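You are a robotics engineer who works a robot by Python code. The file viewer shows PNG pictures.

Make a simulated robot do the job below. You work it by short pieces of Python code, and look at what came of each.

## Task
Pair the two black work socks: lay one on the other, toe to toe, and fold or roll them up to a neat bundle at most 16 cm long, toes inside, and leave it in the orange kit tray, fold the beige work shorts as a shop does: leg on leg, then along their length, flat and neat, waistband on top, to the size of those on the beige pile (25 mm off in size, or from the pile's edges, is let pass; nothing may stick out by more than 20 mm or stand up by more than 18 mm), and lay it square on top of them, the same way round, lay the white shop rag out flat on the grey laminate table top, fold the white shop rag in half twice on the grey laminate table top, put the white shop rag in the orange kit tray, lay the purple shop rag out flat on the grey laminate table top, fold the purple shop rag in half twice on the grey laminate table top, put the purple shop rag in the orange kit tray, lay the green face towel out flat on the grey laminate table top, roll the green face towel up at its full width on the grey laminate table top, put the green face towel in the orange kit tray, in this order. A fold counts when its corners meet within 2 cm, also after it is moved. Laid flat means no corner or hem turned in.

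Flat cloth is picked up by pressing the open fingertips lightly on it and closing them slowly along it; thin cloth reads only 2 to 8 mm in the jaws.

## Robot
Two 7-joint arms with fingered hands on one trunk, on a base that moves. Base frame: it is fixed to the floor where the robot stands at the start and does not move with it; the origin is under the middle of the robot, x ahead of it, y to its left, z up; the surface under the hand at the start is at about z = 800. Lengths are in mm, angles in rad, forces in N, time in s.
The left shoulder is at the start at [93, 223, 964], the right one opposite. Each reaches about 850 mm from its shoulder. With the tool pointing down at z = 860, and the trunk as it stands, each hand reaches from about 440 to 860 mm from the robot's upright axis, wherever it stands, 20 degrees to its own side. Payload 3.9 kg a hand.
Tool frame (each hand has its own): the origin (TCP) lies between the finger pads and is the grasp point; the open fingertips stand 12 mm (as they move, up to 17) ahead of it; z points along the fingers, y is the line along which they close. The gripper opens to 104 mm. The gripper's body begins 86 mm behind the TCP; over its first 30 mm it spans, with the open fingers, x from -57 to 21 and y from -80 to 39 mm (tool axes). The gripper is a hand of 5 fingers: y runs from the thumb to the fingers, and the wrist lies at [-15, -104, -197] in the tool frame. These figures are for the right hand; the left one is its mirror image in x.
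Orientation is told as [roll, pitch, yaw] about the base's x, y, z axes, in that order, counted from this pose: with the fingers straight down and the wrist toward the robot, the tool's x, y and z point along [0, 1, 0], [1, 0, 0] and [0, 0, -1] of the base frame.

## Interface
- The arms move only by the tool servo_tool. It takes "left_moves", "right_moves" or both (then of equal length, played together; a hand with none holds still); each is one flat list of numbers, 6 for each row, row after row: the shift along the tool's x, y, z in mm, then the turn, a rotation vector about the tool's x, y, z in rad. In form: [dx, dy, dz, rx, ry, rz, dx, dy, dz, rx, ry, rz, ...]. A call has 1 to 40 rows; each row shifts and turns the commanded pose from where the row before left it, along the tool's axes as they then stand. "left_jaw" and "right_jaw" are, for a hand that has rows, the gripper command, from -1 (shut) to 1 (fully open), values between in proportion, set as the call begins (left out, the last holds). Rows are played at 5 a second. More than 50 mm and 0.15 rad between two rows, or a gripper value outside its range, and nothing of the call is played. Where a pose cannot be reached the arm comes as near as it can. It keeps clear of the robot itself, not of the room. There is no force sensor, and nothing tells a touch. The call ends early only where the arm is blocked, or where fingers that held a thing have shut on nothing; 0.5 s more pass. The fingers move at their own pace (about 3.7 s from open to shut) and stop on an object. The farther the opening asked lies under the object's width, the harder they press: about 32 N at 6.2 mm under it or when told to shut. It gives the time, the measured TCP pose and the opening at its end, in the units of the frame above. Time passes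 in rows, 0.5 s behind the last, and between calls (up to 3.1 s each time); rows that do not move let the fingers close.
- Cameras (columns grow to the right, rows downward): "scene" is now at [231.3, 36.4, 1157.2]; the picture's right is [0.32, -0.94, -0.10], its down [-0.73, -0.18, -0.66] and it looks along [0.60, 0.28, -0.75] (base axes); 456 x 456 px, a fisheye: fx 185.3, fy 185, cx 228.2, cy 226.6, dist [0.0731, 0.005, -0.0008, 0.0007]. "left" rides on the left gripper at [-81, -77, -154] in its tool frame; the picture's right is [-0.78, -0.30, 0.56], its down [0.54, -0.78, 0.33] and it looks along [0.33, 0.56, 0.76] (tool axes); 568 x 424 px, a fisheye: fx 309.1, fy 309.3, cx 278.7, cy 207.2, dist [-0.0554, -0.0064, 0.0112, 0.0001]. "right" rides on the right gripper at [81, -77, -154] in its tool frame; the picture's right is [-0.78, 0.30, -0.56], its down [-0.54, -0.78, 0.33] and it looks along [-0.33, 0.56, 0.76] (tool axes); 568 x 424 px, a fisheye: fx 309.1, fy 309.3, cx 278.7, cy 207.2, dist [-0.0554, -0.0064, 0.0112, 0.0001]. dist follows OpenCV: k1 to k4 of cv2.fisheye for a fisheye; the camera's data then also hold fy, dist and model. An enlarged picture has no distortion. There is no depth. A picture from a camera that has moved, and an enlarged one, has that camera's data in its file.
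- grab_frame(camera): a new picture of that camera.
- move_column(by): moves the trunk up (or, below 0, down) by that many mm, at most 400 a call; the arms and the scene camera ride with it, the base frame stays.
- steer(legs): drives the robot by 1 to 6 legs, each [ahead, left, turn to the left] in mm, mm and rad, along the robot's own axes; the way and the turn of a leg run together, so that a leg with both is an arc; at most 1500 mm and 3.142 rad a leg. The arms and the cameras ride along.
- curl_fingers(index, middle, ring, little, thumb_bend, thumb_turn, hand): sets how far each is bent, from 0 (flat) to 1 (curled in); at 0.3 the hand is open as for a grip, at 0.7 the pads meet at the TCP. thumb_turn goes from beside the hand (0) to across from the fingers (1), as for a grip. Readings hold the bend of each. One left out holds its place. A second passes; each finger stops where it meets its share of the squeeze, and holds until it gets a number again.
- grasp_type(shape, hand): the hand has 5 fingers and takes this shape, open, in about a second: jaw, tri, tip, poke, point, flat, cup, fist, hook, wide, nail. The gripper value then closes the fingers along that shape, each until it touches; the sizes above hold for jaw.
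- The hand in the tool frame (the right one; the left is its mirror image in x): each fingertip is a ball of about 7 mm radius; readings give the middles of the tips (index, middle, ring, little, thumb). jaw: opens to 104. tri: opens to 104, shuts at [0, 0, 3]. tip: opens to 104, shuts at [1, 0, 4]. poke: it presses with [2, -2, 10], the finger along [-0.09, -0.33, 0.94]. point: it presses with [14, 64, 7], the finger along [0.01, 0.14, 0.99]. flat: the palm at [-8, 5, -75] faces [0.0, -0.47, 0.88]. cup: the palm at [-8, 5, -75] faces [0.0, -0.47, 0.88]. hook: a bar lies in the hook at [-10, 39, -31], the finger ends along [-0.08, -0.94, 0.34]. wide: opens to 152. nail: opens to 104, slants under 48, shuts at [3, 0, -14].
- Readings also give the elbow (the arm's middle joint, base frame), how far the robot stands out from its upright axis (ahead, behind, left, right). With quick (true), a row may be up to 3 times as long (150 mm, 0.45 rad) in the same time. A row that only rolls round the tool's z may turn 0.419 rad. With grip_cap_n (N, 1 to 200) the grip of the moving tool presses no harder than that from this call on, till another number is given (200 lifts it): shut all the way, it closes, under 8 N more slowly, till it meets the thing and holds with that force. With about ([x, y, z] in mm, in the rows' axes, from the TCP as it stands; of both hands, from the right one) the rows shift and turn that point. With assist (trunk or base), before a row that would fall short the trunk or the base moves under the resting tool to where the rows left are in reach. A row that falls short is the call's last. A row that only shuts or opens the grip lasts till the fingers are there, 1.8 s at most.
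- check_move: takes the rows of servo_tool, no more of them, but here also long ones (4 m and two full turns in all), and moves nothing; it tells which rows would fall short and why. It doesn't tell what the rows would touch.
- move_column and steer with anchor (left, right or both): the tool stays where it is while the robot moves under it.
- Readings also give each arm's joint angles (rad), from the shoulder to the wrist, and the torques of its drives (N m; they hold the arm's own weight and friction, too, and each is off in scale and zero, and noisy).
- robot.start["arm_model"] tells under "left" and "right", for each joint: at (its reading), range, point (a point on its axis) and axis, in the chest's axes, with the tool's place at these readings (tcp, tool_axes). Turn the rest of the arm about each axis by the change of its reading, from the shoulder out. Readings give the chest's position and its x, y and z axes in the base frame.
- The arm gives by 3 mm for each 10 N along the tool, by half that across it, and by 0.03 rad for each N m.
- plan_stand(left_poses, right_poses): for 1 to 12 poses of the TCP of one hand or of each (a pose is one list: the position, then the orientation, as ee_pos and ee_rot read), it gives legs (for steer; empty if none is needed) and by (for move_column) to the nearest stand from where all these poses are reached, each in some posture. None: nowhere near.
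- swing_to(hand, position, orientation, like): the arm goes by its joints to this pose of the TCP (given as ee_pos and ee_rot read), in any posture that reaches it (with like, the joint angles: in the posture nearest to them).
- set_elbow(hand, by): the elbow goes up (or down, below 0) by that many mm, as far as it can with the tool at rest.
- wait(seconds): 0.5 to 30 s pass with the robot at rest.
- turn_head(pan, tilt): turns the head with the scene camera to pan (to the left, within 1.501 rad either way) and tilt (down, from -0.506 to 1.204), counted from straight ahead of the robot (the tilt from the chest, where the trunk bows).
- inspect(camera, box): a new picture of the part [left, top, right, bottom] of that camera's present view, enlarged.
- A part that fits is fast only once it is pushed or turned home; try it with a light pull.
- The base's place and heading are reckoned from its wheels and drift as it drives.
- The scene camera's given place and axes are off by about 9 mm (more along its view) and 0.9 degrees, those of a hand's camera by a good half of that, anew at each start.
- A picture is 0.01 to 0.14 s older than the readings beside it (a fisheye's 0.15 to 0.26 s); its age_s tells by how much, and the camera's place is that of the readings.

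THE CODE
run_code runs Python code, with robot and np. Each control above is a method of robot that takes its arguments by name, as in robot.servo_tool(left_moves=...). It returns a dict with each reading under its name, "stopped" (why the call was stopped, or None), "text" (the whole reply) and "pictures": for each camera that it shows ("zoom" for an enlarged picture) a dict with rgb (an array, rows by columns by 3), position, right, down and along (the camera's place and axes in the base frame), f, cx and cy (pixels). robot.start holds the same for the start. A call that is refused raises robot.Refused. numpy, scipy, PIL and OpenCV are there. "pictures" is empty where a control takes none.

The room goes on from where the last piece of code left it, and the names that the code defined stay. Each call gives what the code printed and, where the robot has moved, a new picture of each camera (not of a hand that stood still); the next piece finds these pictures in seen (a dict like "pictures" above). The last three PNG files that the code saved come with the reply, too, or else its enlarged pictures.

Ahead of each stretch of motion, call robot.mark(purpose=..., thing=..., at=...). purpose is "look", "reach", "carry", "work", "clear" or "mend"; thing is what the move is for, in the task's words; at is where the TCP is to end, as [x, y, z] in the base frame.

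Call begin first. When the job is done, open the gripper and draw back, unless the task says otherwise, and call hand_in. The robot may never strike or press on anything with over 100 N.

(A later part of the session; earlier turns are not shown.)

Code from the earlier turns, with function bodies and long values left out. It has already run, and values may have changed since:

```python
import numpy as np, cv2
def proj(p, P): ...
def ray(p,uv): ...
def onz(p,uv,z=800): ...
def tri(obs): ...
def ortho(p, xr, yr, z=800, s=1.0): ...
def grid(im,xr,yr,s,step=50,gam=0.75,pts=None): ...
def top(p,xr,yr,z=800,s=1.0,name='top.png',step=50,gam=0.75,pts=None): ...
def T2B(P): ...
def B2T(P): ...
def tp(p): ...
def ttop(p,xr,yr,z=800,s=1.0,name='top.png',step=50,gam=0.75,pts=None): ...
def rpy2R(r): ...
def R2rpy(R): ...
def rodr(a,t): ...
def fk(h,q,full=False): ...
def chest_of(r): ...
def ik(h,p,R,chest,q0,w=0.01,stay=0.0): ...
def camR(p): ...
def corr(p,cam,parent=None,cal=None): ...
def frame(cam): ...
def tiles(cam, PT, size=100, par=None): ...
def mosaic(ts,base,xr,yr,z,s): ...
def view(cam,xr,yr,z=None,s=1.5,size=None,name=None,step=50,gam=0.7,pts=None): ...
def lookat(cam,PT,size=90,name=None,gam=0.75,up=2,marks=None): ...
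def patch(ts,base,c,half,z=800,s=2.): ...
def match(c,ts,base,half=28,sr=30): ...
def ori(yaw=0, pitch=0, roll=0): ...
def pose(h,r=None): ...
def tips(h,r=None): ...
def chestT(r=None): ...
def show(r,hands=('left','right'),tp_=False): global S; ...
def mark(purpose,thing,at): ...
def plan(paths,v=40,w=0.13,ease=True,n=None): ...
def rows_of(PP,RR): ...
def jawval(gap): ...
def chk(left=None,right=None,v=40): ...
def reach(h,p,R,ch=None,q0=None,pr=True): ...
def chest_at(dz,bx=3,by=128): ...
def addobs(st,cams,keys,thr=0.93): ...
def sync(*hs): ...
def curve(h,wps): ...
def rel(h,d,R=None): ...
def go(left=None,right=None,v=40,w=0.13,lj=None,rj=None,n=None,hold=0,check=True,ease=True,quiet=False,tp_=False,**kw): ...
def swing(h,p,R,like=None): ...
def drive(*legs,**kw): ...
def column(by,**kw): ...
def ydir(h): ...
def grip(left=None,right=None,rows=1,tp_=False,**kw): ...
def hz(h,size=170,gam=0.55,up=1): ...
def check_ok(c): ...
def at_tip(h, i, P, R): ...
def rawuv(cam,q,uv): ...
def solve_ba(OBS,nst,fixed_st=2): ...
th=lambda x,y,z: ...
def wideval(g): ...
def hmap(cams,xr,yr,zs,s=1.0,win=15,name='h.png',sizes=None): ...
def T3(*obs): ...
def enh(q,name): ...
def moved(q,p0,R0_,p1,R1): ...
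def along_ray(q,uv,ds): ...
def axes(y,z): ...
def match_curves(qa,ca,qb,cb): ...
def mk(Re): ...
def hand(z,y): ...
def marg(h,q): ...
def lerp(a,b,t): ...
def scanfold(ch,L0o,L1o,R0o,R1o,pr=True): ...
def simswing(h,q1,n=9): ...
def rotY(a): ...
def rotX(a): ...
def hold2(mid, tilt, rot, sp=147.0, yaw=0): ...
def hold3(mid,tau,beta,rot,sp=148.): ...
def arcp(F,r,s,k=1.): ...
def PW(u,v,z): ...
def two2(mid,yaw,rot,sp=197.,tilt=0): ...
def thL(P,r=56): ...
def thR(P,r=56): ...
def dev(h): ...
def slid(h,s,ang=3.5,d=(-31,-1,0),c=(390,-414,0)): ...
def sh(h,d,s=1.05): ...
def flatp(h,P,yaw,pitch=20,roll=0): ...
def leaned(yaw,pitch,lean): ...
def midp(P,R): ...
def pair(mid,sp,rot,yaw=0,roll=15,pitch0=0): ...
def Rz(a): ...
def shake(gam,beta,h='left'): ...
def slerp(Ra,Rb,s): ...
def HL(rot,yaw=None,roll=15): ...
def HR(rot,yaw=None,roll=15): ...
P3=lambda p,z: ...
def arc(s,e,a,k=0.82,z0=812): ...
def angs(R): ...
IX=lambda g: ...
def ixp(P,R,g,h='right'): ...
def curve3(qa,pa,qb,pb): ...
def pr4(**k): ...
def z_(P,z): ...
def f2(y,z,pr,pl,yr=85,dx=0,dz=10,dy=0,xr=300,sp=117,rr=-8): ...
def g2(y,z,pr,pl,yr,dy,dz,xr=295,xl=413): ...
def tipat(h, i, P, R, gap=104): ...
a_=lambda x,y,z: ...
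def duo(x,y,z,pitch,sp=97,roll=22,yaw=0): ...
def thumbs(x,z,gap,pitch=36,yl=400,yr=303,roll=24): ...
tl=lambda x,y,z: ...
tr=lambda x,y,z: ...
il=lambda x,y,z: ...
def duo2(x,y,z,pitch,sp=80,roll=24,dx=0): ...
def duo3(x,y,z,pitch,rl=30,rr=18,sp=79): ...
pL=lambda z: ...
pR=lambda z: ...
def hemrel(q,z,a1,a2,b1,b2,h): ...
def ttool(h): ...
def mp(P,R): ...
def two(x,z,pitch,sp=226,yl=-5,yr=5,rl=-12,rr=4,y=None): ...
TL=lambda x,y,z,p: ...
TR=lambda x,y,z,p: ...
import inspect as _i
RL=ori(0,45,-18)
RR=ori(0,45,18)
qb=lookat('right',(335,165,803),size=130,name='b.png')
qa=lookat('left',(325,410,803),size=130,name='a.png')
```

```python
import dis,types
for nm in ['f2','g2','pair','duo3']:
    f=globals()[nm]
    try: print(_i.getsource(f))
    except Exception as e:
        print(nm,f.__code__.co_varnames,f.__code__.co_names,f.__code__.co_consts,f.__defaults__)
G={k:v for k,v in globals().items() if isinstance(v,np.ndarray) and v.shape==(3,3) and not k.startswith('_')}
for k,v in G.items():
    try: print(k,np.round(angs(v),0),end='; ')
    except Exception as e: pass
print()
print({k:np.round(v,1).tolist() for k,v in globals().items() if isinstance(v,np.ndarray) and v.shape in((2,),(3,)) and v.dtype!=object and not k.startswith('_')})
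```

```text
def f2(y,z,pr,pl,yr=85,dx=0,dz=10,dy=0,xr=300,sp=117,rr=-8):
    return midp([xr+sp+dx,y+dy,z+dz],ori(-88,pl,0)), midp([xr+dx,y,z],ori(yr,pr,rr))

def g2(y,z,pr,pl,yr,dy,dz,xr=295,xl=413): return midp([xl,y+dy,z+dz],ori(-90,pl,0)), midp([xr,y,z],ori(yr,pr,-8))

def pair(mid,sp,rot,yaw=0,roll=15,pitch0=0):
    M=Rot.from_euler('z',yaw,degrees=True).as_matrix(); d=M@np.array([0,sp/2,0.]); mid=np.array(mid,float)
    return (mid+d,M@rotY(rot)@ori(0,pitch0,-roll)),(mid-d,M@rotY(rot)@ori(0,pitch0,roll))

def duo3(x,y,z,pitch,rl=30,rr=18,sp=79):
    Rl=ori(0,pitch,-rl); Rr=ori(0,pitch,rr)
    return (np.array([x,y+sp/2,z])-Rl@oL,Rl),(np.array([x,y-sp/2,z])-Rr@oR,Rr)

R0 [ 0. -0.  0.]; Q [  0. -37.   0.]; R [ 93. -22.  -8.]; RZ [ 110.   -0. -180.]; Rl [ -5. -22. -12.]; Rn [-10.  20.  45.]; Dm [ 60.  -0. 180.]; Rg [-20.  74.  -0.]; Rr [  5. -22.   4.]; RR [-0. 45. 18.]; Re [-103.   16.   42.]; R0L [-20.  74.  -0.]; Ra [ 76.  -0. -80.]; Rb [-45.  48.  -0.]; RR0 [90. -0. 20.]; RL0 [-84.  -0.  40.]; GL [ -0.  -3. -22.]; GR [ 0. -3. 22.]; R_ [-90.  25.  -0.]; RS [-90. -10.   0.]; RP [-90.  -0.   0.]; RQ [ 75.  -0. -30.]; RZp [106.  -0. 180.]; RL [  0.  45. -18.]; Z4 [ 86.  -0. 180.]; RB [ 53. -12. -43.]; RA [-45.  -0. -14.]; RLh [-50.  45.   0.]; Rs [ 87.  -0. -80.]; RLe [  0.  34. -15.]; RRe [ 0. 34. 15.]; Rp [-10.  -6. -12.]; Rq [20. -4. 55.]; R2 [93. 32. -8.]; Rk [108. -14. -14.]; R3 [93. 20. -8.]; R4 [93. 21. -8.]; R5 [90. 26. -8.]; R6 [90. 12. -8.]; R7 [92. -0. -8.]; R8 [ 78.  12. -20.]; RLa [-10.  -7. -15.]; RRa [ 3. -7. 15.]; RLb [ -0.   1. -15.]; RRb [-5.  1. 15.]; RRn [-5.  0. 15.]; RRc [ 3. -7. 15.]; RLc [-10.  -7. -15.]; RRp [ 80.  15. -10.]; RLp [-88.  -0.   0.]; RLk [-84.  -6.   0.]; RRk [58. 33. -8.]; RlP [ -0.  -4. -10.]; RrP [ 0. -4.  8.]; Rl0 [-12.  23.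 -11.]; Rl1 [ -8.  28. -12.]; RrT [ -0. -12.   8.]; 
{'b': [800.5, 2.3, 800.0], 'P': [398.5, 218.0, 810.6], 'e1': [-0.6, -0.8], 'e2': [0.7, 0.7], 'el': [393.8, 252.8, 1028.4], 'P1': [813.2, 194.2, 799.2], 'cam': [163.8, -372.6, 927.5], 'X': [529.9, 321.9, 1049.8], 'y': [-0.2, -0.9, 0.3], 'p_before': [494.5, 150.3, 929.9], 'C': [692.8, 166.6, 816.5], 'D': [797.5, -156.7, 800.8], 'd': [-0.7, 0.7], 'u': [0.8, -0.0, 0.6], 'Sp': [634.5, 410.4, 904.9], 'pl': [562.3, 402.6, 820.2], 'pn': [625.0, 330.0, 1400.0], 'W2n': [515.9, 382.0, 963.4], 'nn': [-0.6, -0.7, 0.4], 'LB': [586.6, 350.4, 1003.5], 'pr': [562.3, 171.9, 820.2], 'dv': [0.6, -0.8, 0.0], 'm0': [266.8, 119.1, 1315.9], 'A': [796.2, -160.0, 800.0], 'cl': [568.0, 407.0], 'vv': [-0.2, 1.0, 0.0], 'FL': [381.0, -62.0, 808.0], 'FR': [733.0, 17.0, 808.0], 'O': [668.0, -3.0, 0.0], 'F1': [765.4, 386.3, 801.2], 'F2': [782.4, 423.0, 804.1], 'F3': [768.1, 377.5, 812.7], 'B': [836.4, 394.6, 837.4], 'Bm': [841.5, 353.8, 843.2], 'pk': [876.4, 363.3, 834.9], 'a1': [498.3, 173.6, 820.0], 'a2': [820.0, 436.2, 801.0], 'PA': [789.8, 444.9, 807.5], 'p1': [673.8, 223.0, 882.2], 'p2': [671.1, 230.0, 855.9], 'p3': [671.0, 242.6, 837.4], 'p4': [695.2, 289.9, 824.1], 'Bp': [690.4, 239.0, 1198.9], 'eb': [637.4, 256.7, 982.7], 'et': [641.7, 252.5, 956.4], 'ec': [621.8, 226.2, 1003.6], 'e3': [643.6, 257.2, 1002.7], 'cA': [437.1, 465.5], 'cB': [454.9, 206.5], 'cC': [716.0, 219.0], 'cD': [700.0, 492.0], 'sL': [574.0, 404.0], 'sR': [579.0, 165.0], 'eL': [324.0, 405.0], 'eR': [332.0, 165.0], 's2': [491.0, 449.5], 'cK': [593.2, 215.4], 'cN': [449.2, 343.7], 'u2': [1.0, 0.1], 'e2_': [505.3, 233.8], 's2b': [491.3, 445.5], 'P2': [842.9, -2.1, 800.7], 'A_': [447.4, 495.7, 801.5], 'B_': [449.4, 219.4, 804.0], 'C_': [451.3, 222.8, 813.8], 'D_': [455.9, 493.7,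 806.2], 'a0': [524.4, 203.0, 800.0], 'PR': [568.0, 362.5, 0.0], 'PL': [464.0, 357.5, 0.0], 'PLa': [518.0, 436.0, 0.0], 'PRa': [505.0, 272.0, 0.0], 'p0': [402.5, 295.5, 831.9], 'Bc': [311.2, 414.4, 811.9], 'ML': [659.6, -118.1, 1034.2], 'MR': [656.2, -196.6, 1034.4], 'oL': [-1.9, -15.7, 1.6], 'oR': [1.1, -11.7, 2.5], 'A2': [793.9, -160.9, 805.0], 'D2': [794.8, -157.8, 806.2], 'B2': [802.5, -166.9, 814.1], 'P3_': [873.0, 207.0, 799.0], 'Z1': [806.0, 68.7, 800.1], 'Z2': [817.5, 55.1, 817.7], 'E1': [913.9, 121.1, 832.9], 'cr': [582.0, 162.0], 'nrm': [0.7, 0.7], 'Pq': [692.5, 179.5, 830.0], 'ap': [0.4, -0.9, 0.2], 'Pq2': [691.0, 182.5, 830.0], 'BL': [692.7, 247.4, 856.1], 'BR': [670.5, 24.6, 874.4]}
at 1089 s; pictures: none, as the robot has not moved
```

```python
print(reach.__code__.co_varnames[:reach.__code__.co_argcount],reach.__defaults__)
seqR=[tipat('right',0,(345,168,808),ori(0,36,18),58),tipat('right',0,(324,168,808),ori(0,36,18),58),
      tipat('right',4,(299,160,790),ori(58,33,-8),58),tipat('right',4,(303,160,806),ori(58,33,-8),58),
      mp((312,170,822),ori(62,33,-8)),mp((313,178,860),ori(80,30,-8)),mp((315,225,905),ori(90,20,-8)),mp((317,290,920),ori(92,5,-8)),mp((319,360,895),ori(93,-12,-8)),mp((321,405,822),ori(93,-22,-8))]
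seqL=[mp((430,190,870),ori(-84,0,0))]*2+[mp((430,158,812),ori(-84,-6,0))]*3+[mp((430,172,862),ori(-86,3,0)),mp((432,225,912),ori(-88,12,0)),mp((433,290,928),ori(-88,22,0)),mp((435,360,903),ori(-88,32,0)),mp((436,408,830),ori(-88,40,0))]
print(chk(left=[mp((360,340,870),ori(-45,20,-8))]+seqL,right=[seqR[0]]+seqR)['text'])
for bx in (-117,-190):
    print(bx)
    for p,R in seqR: print('R',reach('right',p,R,chest_at(100,bx,278)))
```

```text
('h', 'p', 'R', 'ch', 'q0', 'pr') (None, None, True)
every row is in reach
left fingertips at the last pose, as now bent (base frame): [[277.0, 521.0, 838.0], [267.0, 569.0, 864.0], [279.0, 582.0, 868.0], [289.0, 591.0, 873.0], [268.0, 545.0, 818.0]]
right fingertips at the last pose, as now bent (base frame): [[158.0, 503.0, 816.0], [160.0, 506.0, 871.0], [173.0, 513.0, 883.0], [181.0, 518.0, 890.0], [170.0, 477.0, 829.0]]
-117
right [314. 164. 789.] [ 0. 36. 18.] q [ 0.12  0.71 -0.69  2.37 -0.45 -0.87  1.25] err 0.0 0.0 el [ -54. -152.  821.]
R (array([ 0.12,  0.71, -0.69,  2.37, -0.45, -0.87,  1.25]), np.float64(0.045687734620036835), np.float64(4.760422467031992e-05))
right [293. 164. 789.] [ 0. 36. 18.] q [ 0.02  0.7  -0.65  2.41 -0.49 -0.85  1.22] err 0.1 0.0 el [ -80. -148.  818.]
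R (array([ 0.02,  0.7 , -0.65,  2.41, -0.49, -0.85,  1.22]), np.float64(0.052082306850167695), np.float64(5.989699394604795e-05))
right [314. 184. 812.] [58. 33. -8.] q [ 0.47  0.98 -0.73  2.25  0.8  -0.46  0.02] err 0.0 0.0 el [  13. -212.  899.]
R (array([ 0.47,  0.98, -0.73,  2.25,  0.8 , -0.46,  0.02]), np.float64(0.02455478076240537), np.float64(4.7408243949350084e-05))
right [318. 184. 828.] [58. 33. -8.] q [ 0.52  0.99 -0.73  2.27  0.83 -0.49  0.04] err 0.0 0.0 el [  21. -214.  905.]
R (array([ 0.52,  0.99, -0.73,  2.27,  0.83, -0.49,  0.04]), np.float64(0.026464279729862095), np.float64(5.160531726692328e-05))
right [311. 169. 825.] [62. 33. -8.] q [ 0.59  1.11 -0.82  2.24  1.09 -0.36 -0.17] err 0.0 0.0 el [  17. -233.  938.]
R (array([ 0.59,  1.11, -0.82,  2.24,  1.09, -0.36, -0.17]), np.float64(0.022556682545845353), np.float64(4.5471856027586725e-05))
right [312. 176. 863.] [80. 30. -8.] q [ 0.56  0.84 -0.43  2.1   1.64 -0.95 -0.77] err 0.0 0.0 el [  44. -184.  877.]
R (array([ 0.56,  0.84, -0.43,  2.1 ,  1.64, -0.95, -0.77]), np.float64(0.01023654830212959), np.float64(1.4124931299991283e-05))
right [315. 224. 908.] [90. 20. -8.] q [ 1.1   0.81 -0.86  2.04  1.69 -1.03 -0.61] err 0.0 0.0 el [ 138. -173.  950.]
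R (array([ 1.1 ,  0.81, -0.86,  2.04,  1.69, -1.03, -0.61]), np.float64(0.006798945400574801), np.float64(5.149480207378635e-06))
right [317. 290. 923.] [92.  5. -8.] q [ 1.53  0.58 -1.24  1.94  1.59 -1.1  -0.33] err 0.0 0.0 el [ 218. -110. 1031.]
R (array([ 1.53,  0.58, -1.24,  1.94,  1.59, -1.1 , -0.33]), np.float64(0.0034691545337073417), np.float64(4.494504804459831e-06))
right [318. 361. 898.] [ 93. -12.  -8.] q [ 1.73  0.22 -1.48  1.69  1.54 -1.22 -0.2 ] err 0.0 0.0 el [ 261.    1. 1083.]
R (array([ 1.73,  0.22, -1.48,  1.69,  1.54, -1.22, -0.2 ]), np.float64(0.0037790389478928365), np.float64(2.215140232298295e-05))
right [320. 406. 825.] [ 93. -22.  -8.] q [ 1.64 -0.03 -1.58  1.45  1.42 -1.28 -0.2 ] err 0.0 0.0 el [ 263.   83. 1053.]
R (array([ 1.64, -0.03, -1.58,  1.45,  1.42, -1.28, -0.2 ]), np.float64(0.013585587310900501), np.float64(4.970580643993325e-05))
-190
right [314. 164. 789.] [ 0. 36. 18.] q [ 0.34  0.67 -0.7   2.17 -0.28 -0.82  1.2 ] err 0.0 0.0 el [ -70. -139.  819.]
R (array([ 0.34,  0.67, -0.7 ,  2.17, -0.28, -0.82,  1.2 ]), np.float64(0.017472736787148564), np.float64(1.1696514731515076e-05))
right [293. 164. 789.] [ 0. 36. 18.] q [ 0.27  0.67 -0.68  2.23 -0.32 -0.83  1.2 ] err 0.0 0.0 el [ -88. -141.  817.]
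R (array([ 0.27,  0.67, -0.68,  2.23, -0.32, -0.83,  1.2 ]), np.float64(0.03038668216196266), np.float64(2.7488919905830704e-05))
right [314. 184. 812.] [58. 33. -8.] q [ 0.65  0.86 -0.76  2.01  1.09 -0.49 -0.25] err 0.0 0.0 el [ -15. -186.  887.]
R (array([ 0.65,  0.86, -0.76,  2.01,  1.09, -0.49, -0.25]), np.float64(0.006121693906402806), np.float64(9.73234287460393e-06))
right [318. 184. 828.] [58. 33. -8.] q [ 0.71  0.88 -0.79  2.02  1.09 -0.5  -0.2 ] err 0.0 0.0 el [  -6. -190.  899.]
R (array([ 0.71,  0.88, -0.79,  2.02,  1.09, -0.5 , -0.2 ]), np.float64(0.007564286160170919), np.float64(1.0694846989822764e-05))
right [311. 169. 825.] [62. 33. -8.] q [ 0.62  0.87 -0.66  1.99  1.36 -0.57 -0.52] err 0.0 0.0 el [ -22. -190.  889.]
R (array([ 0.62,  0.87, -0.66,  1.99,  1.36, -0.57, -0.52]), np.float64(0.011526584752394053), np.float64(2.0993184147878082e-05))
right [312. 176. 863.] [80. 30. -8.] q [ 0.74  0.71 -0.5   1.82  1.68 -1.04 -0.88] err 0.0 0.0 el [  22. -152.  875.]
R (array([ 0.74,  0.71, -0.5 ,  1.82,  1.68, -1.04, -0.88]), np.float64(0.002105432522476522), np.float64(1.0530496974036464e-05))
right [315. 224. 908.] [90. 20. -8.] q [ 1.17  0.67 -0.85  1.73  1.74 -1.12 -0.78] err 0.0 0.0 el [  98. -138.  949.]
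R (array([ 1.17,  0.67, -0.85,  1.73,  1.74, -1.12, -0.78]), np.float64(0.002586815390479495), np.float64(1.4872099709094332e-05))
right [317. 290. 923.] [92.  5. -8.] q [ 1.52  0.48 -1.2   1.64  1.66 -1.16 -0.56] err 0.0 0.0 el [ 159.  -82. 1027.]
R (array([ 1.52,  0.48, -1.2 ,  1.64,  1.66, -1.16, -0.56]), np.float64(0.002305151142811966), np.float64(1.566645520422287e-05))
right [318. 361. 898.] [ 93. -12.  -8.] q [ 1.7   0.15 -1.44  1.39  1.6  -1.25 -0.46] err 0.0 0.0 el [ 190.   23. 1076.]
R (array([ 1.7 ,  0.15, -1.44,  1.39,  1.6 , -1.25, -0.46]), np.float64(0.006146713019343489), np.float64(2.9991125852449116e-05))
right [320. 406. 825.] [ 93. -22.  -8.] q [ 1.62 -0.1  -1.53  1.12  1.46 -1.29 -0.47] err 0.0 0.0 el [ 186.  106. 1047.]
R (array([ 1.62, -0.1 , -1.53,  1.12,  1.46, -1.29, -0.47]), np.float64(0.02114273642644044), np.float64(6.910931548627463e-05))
at 1089 s; pictures: scene
```

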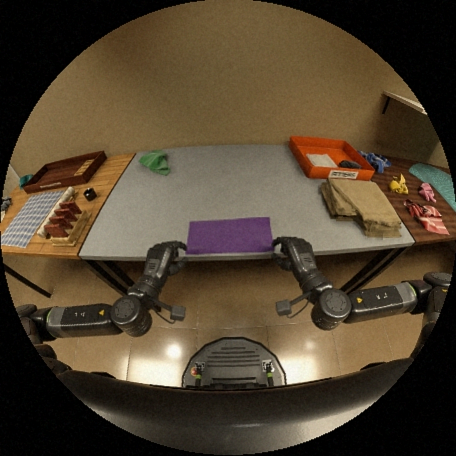

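```python
mark('reach','purple shop rag, right end',(314,164,795))
Rd=ori(0,36,18)
go(left=[mp((340,370,875),ori(-30,26,-12)),mp((400,290,890),ori(-65,10,-4)),mp((432,215,875),ori(-84,0,0))],
   right=[tipat('right',0,(325,163,846),ori(0,39,18),58),tipat('right',0,(340,167,835),Rd,58),tipat('right',0,(346,168,818),Rd,58)],hold=3,lj=jawval(28),rj=jawval(58),grip_cap_n=200)
print(tips('right')[[0,4]])
qb=lookat('right',(335,165,803),size=130,name='b.png')
qa=lookat('left',(385,165,803),size=220,name='a.png')
view('scene',(270,560),(100,470),z=803,s=2.2,name='c.png')
```

```text
t 1093.4 stopped None baseT [-117.  278.] 0.012
  left [433.5 214.7 876.5] ypr [-83.8   0.1   0.4] gap 24.0 q [ 1.69  0.25 -1.58  1.24  1.89 -0.99 -0.58] el [ 250.  562. 1078.]
  right [316.  164.3 799.6] ypr [-0.1 36.2 18.3] gap 56.2 q [ 0.92  0.97 -1.58  2.37 -0.56 -1.18  1.87] el [  75. -205.  939.]
    left stands off its aim by [ 1.5 -0.3 -2. ]
[[347.65 165.69 818.28]
 [287.68 165.03 774.58]]
at 1093 s; pictures: scene, right, left, b.png, a.png, c.png
```

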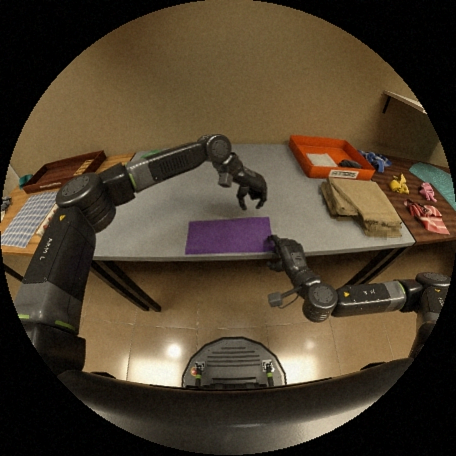

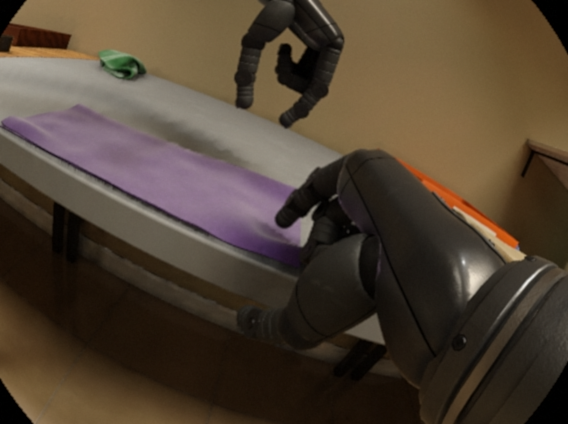

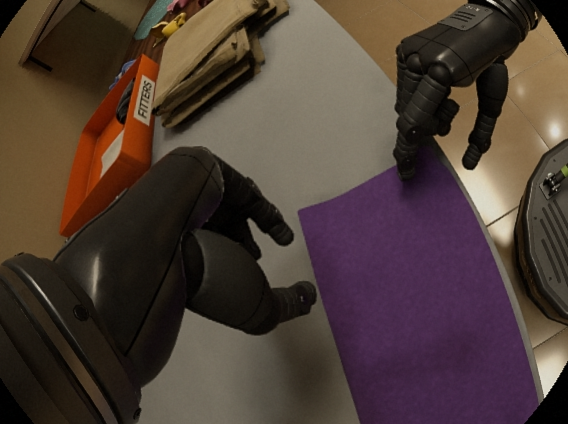

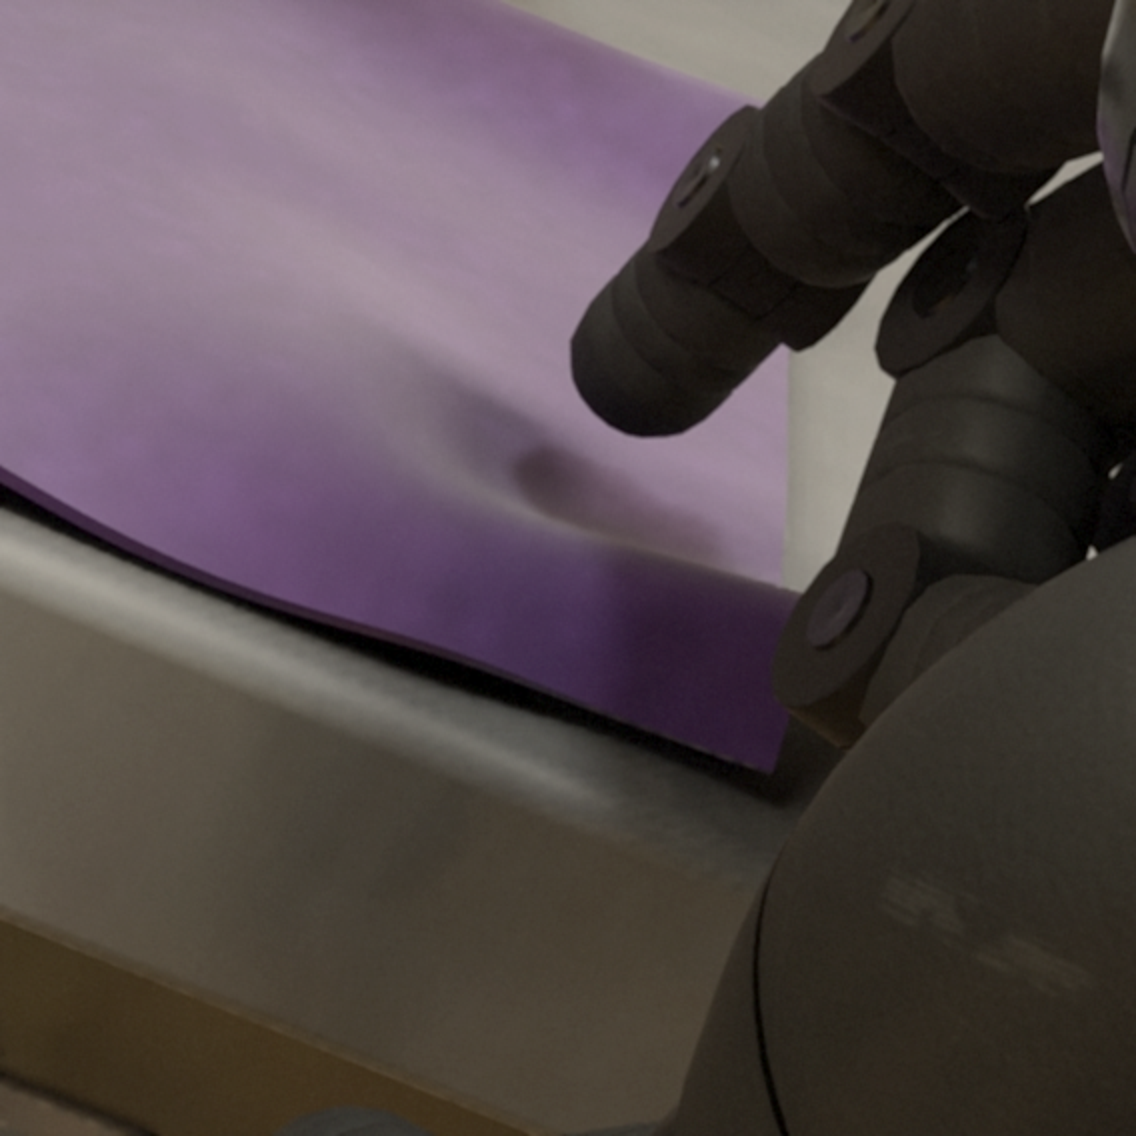

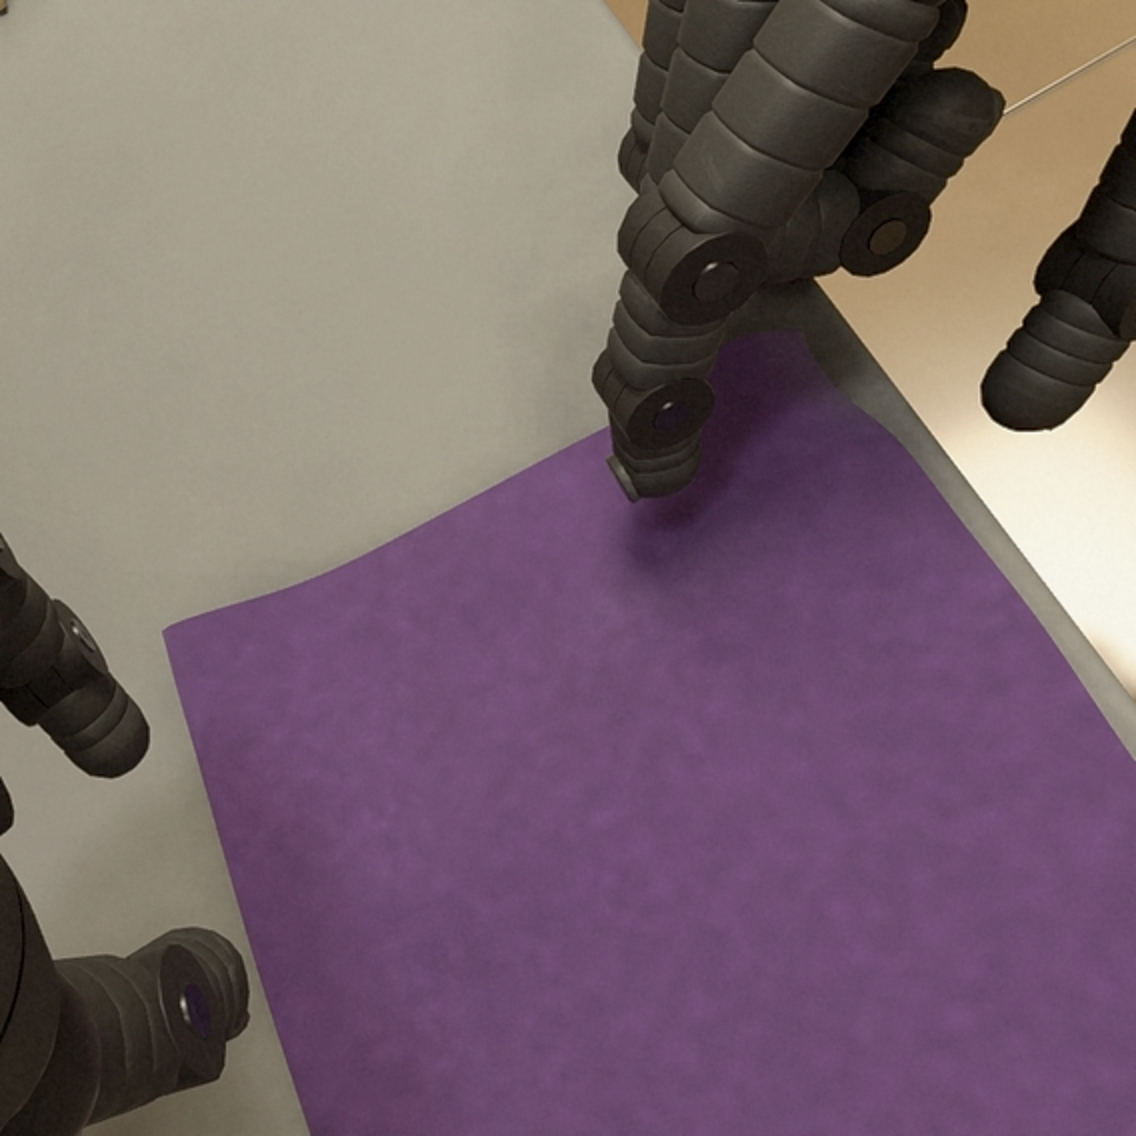

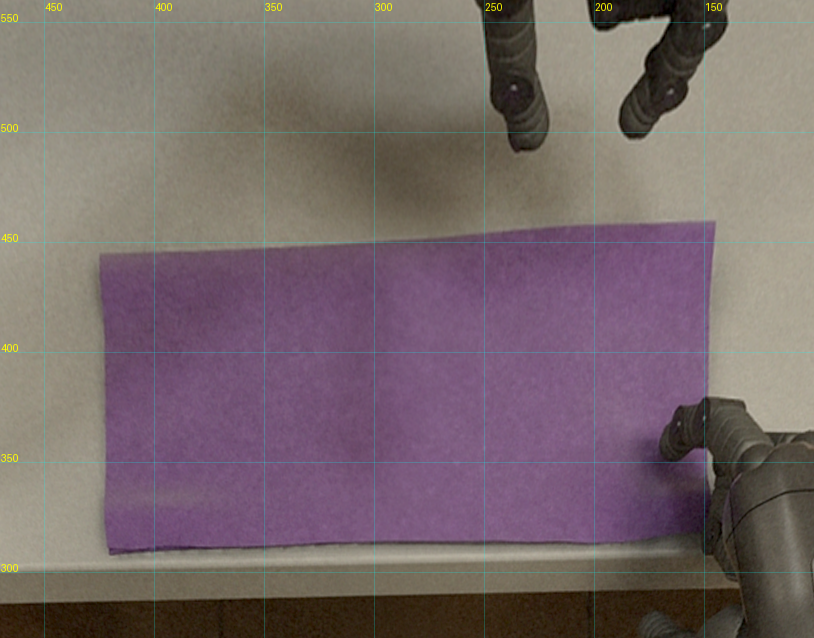

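```python
mark('work','purple shop rag, slide right end to the edge',(293,164,789))
go(right=[tipat('right',0,(346,169,807.6),Rd,58)],n=3,hold=1,quiet=True)
print(tips('right')[[0,4]],dev('right')[0])
go(right=[tipat('right',0,(325,169,807.6),Rd,58)],n=6,hold=2)
print(tips('right')[[0,4]],dev('right')[0])
qb=lookat('right',(315,165,803),size=130,name='b.png')
qa=lookat('left',(370,165,803),size=220,name='a.png')
view('scene',(270,560),(100,470),z=803,s=2.2,name='c.png')
```

```text
[[348.08 166.33 809.3 ]
 [287.68 165.69 764.49]] [0.7 0.1 0.8]
t 1096.5 stopped None baseT [-117.  278.] 0.012
  right [295.7 164.7 789.6] ypr [-0.2 36.5 18.3] gap 60.0 q [ 0.87  0.97 -1.63  2.39 -0.65 -1.22  1.89] el [  69. -206.  933.]
[[327.82 165.96 809.37]
 [267.51 165.45 764.44]] [ 1.5 -0.2  0.8]
at 1097 s; pictures: scene, right, b.png, a.png, c.png
```

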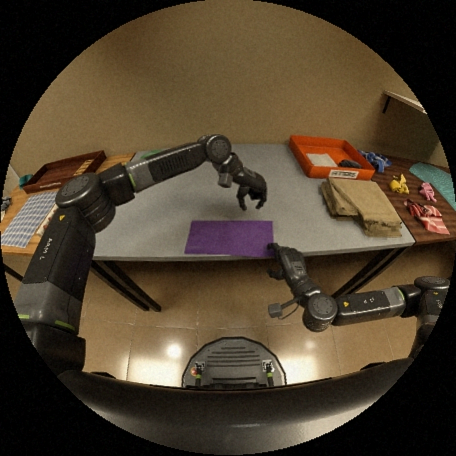

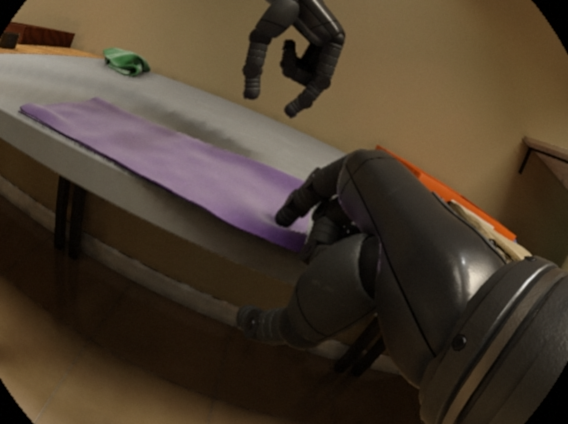

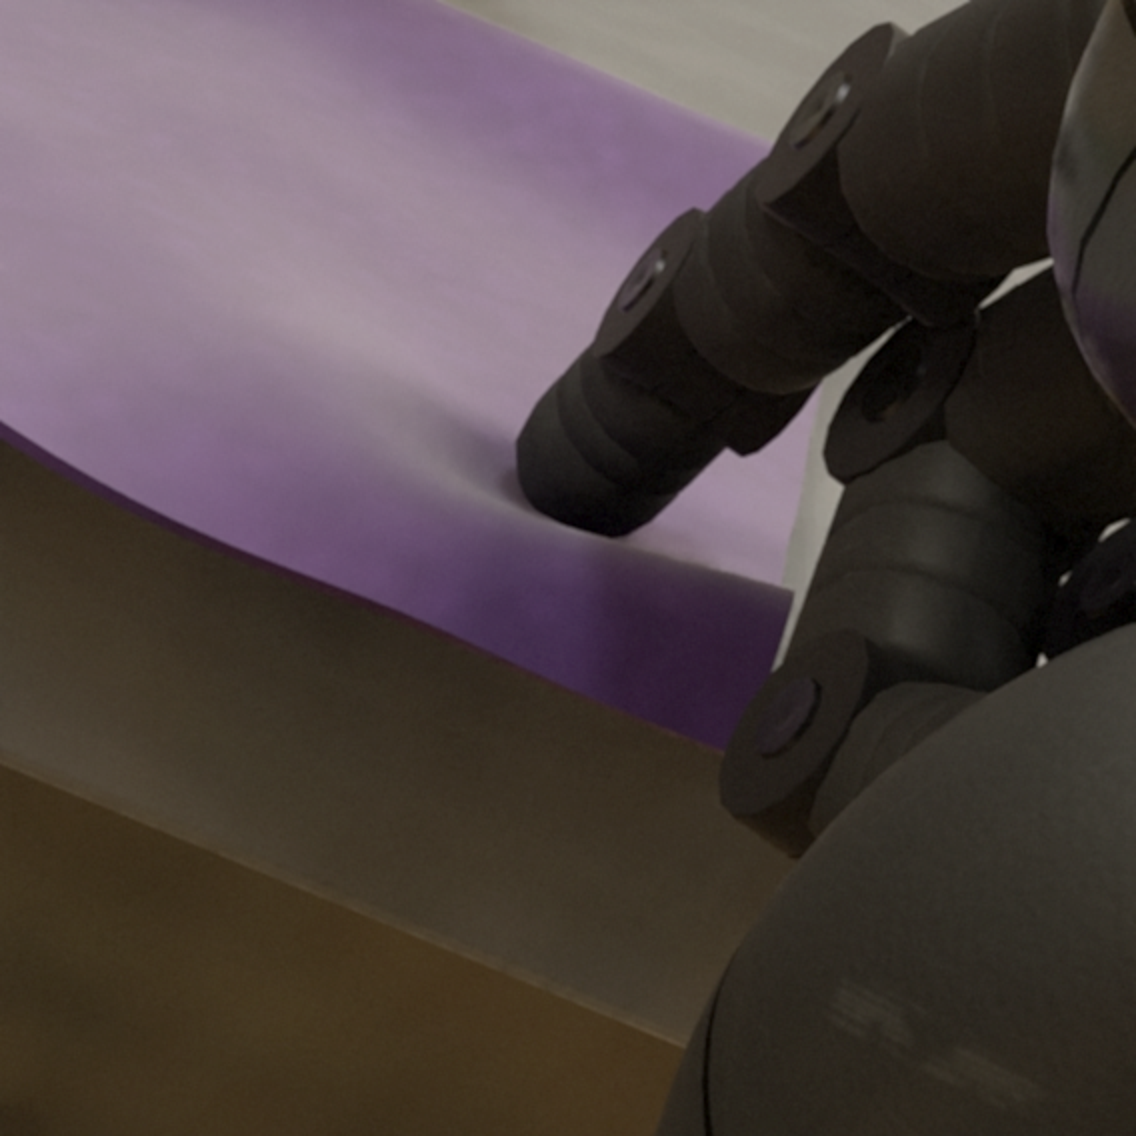

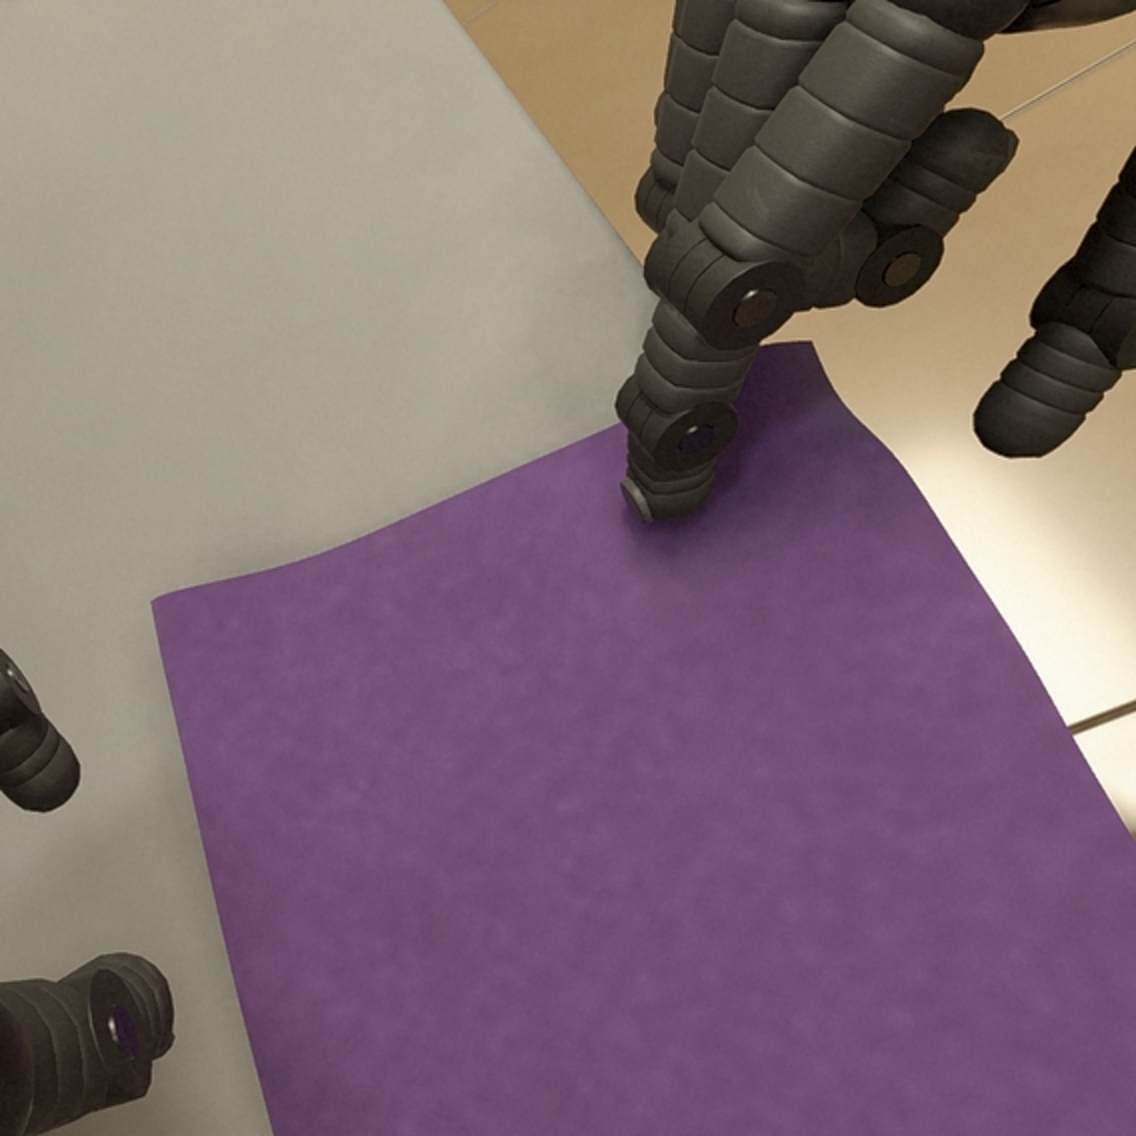

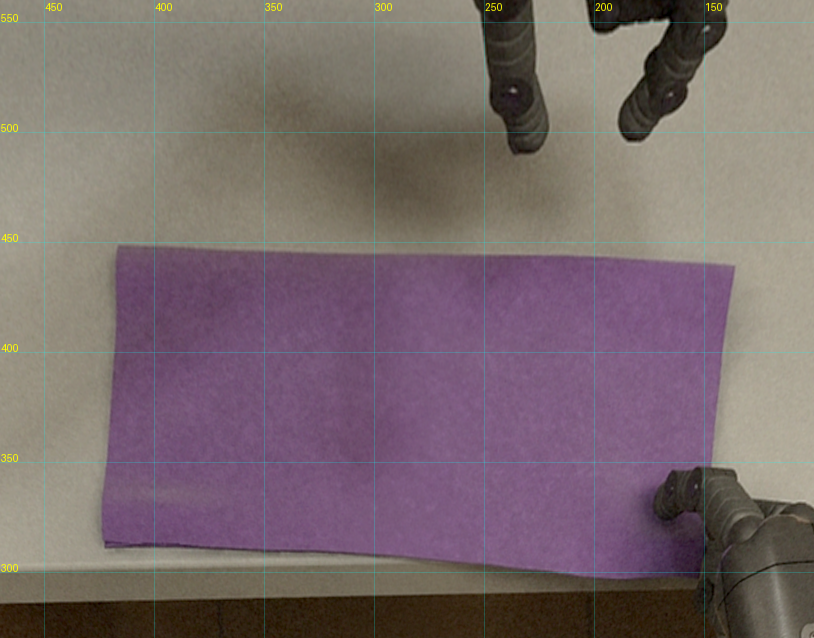

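```python
for z in (801,806,811): print(z,'crease corner',onz(qa,(152,600),z).round(1),'near corner',onz(qa,(812,342),z).round(1))
print('end edge',onz(qa,(450,497),803).round(1),onz(qa,(600,433),803).round(1),'table edge',onz(qa,(600,207),799).round(1))
qc=lookat('scene',(380,285,803),size=200,name='c.png')
qb=lookat('right',(430,140,805),size=120,name='b.png')
```

```text
801 crease corner [432.7 129.3 801. ] near corner [294.4 150.5 801. ]
806 crease corner [430.9 132.6 806. ] near corner [295.5 153.3 806. ]
811 crease corner [429.1 135.9 811. ] near corner [296.7 156.1 811. ]
end edge [362.4 144.4 803. ] [332.3 147.7 803. ] table edge [309.1  96.  799. ]
at 1097 s; pictures: c.png, b.png
```

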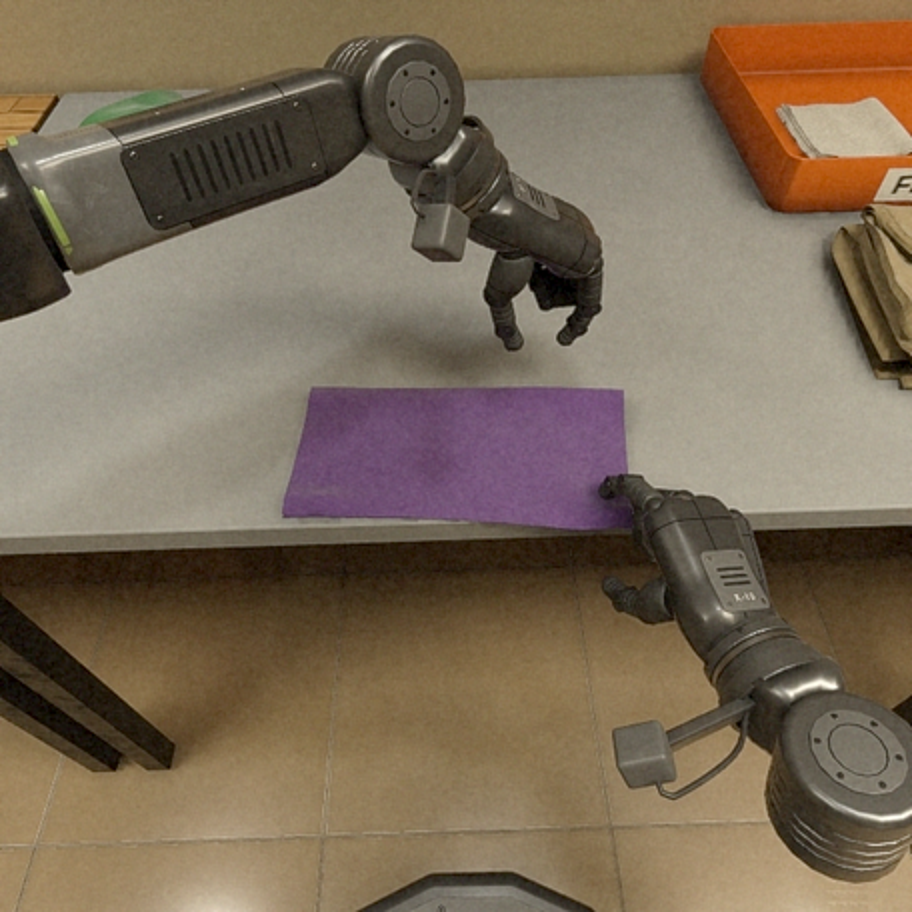

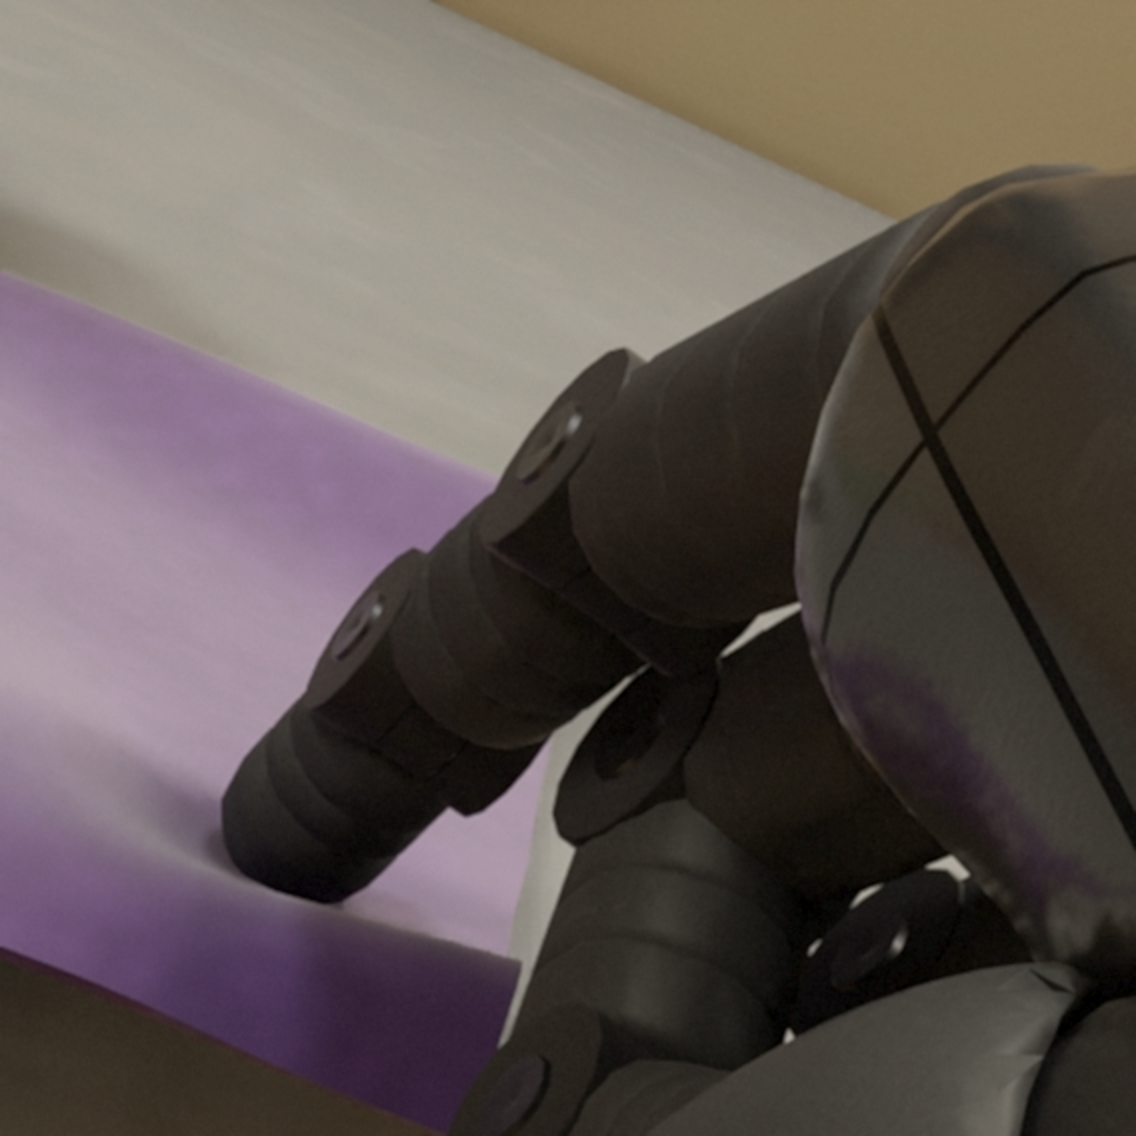

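```python
RRk=ori(55,33,-8); RLk=ori(-92,-6,0)
mark('reach','purple shop rag, right end corners',(314,184,812))
go(left=[mp((428,195,866),ori(-86,-2,0)),mp((424,170,850),ori(-89,-4,0)),mp((421,150,836),RLk),mp((420,147,830),RLk)],
   right=[tipat('right',4,(268,167,778),ori(0,36,16),60),tipat('right',4,(281,162,785),ori(28,34,4),60),tipat('right',4,(292,160,787),ori(50,33,-6),60),tipat('right',4,(298,162,789),RRk,60)],hold=3,lj=jawval(28))
print(tips('right')[[0,4]],tips('left')[[0,4]])
qb=lookat('right',(303,162,803),size=110,name='b.png')
qa=lookat('left',(410,146,805),size=110,name='a.png')
qc=lookat('left',(305,160,803),size=90,name='c.png')
```

```text
t 1098.8 stopped None baseT [-117.  278.] 0.012
  left [421.9 146.1 831.3] ypr [-91.9  -6.2   0.3] gap 24.0 q [ 1.63 -0.03 -1.6   0.97  1.86 -1.08 -0.71] el [ 255.  471. 1059.]
  right [315.4 186.2 811.5] ypr [54.8 33.4 -7.9] gap 58.0 q [ 1.29  1.11 -1.74  2.26 -0.3  -0.39  1.38] el [  81. -232. 1015.]
    left stands off its aim by [ 1.9 -0.5 -2.2]
[[334.39 212.85 828.3 ]
 [299.18 161.47 787.96]] [[420.29 126.56 824.54]
 [422.95 167.81 831.34]]
at 1099 s; pictures: scene, right, left, b.png, a.png, c.png
```

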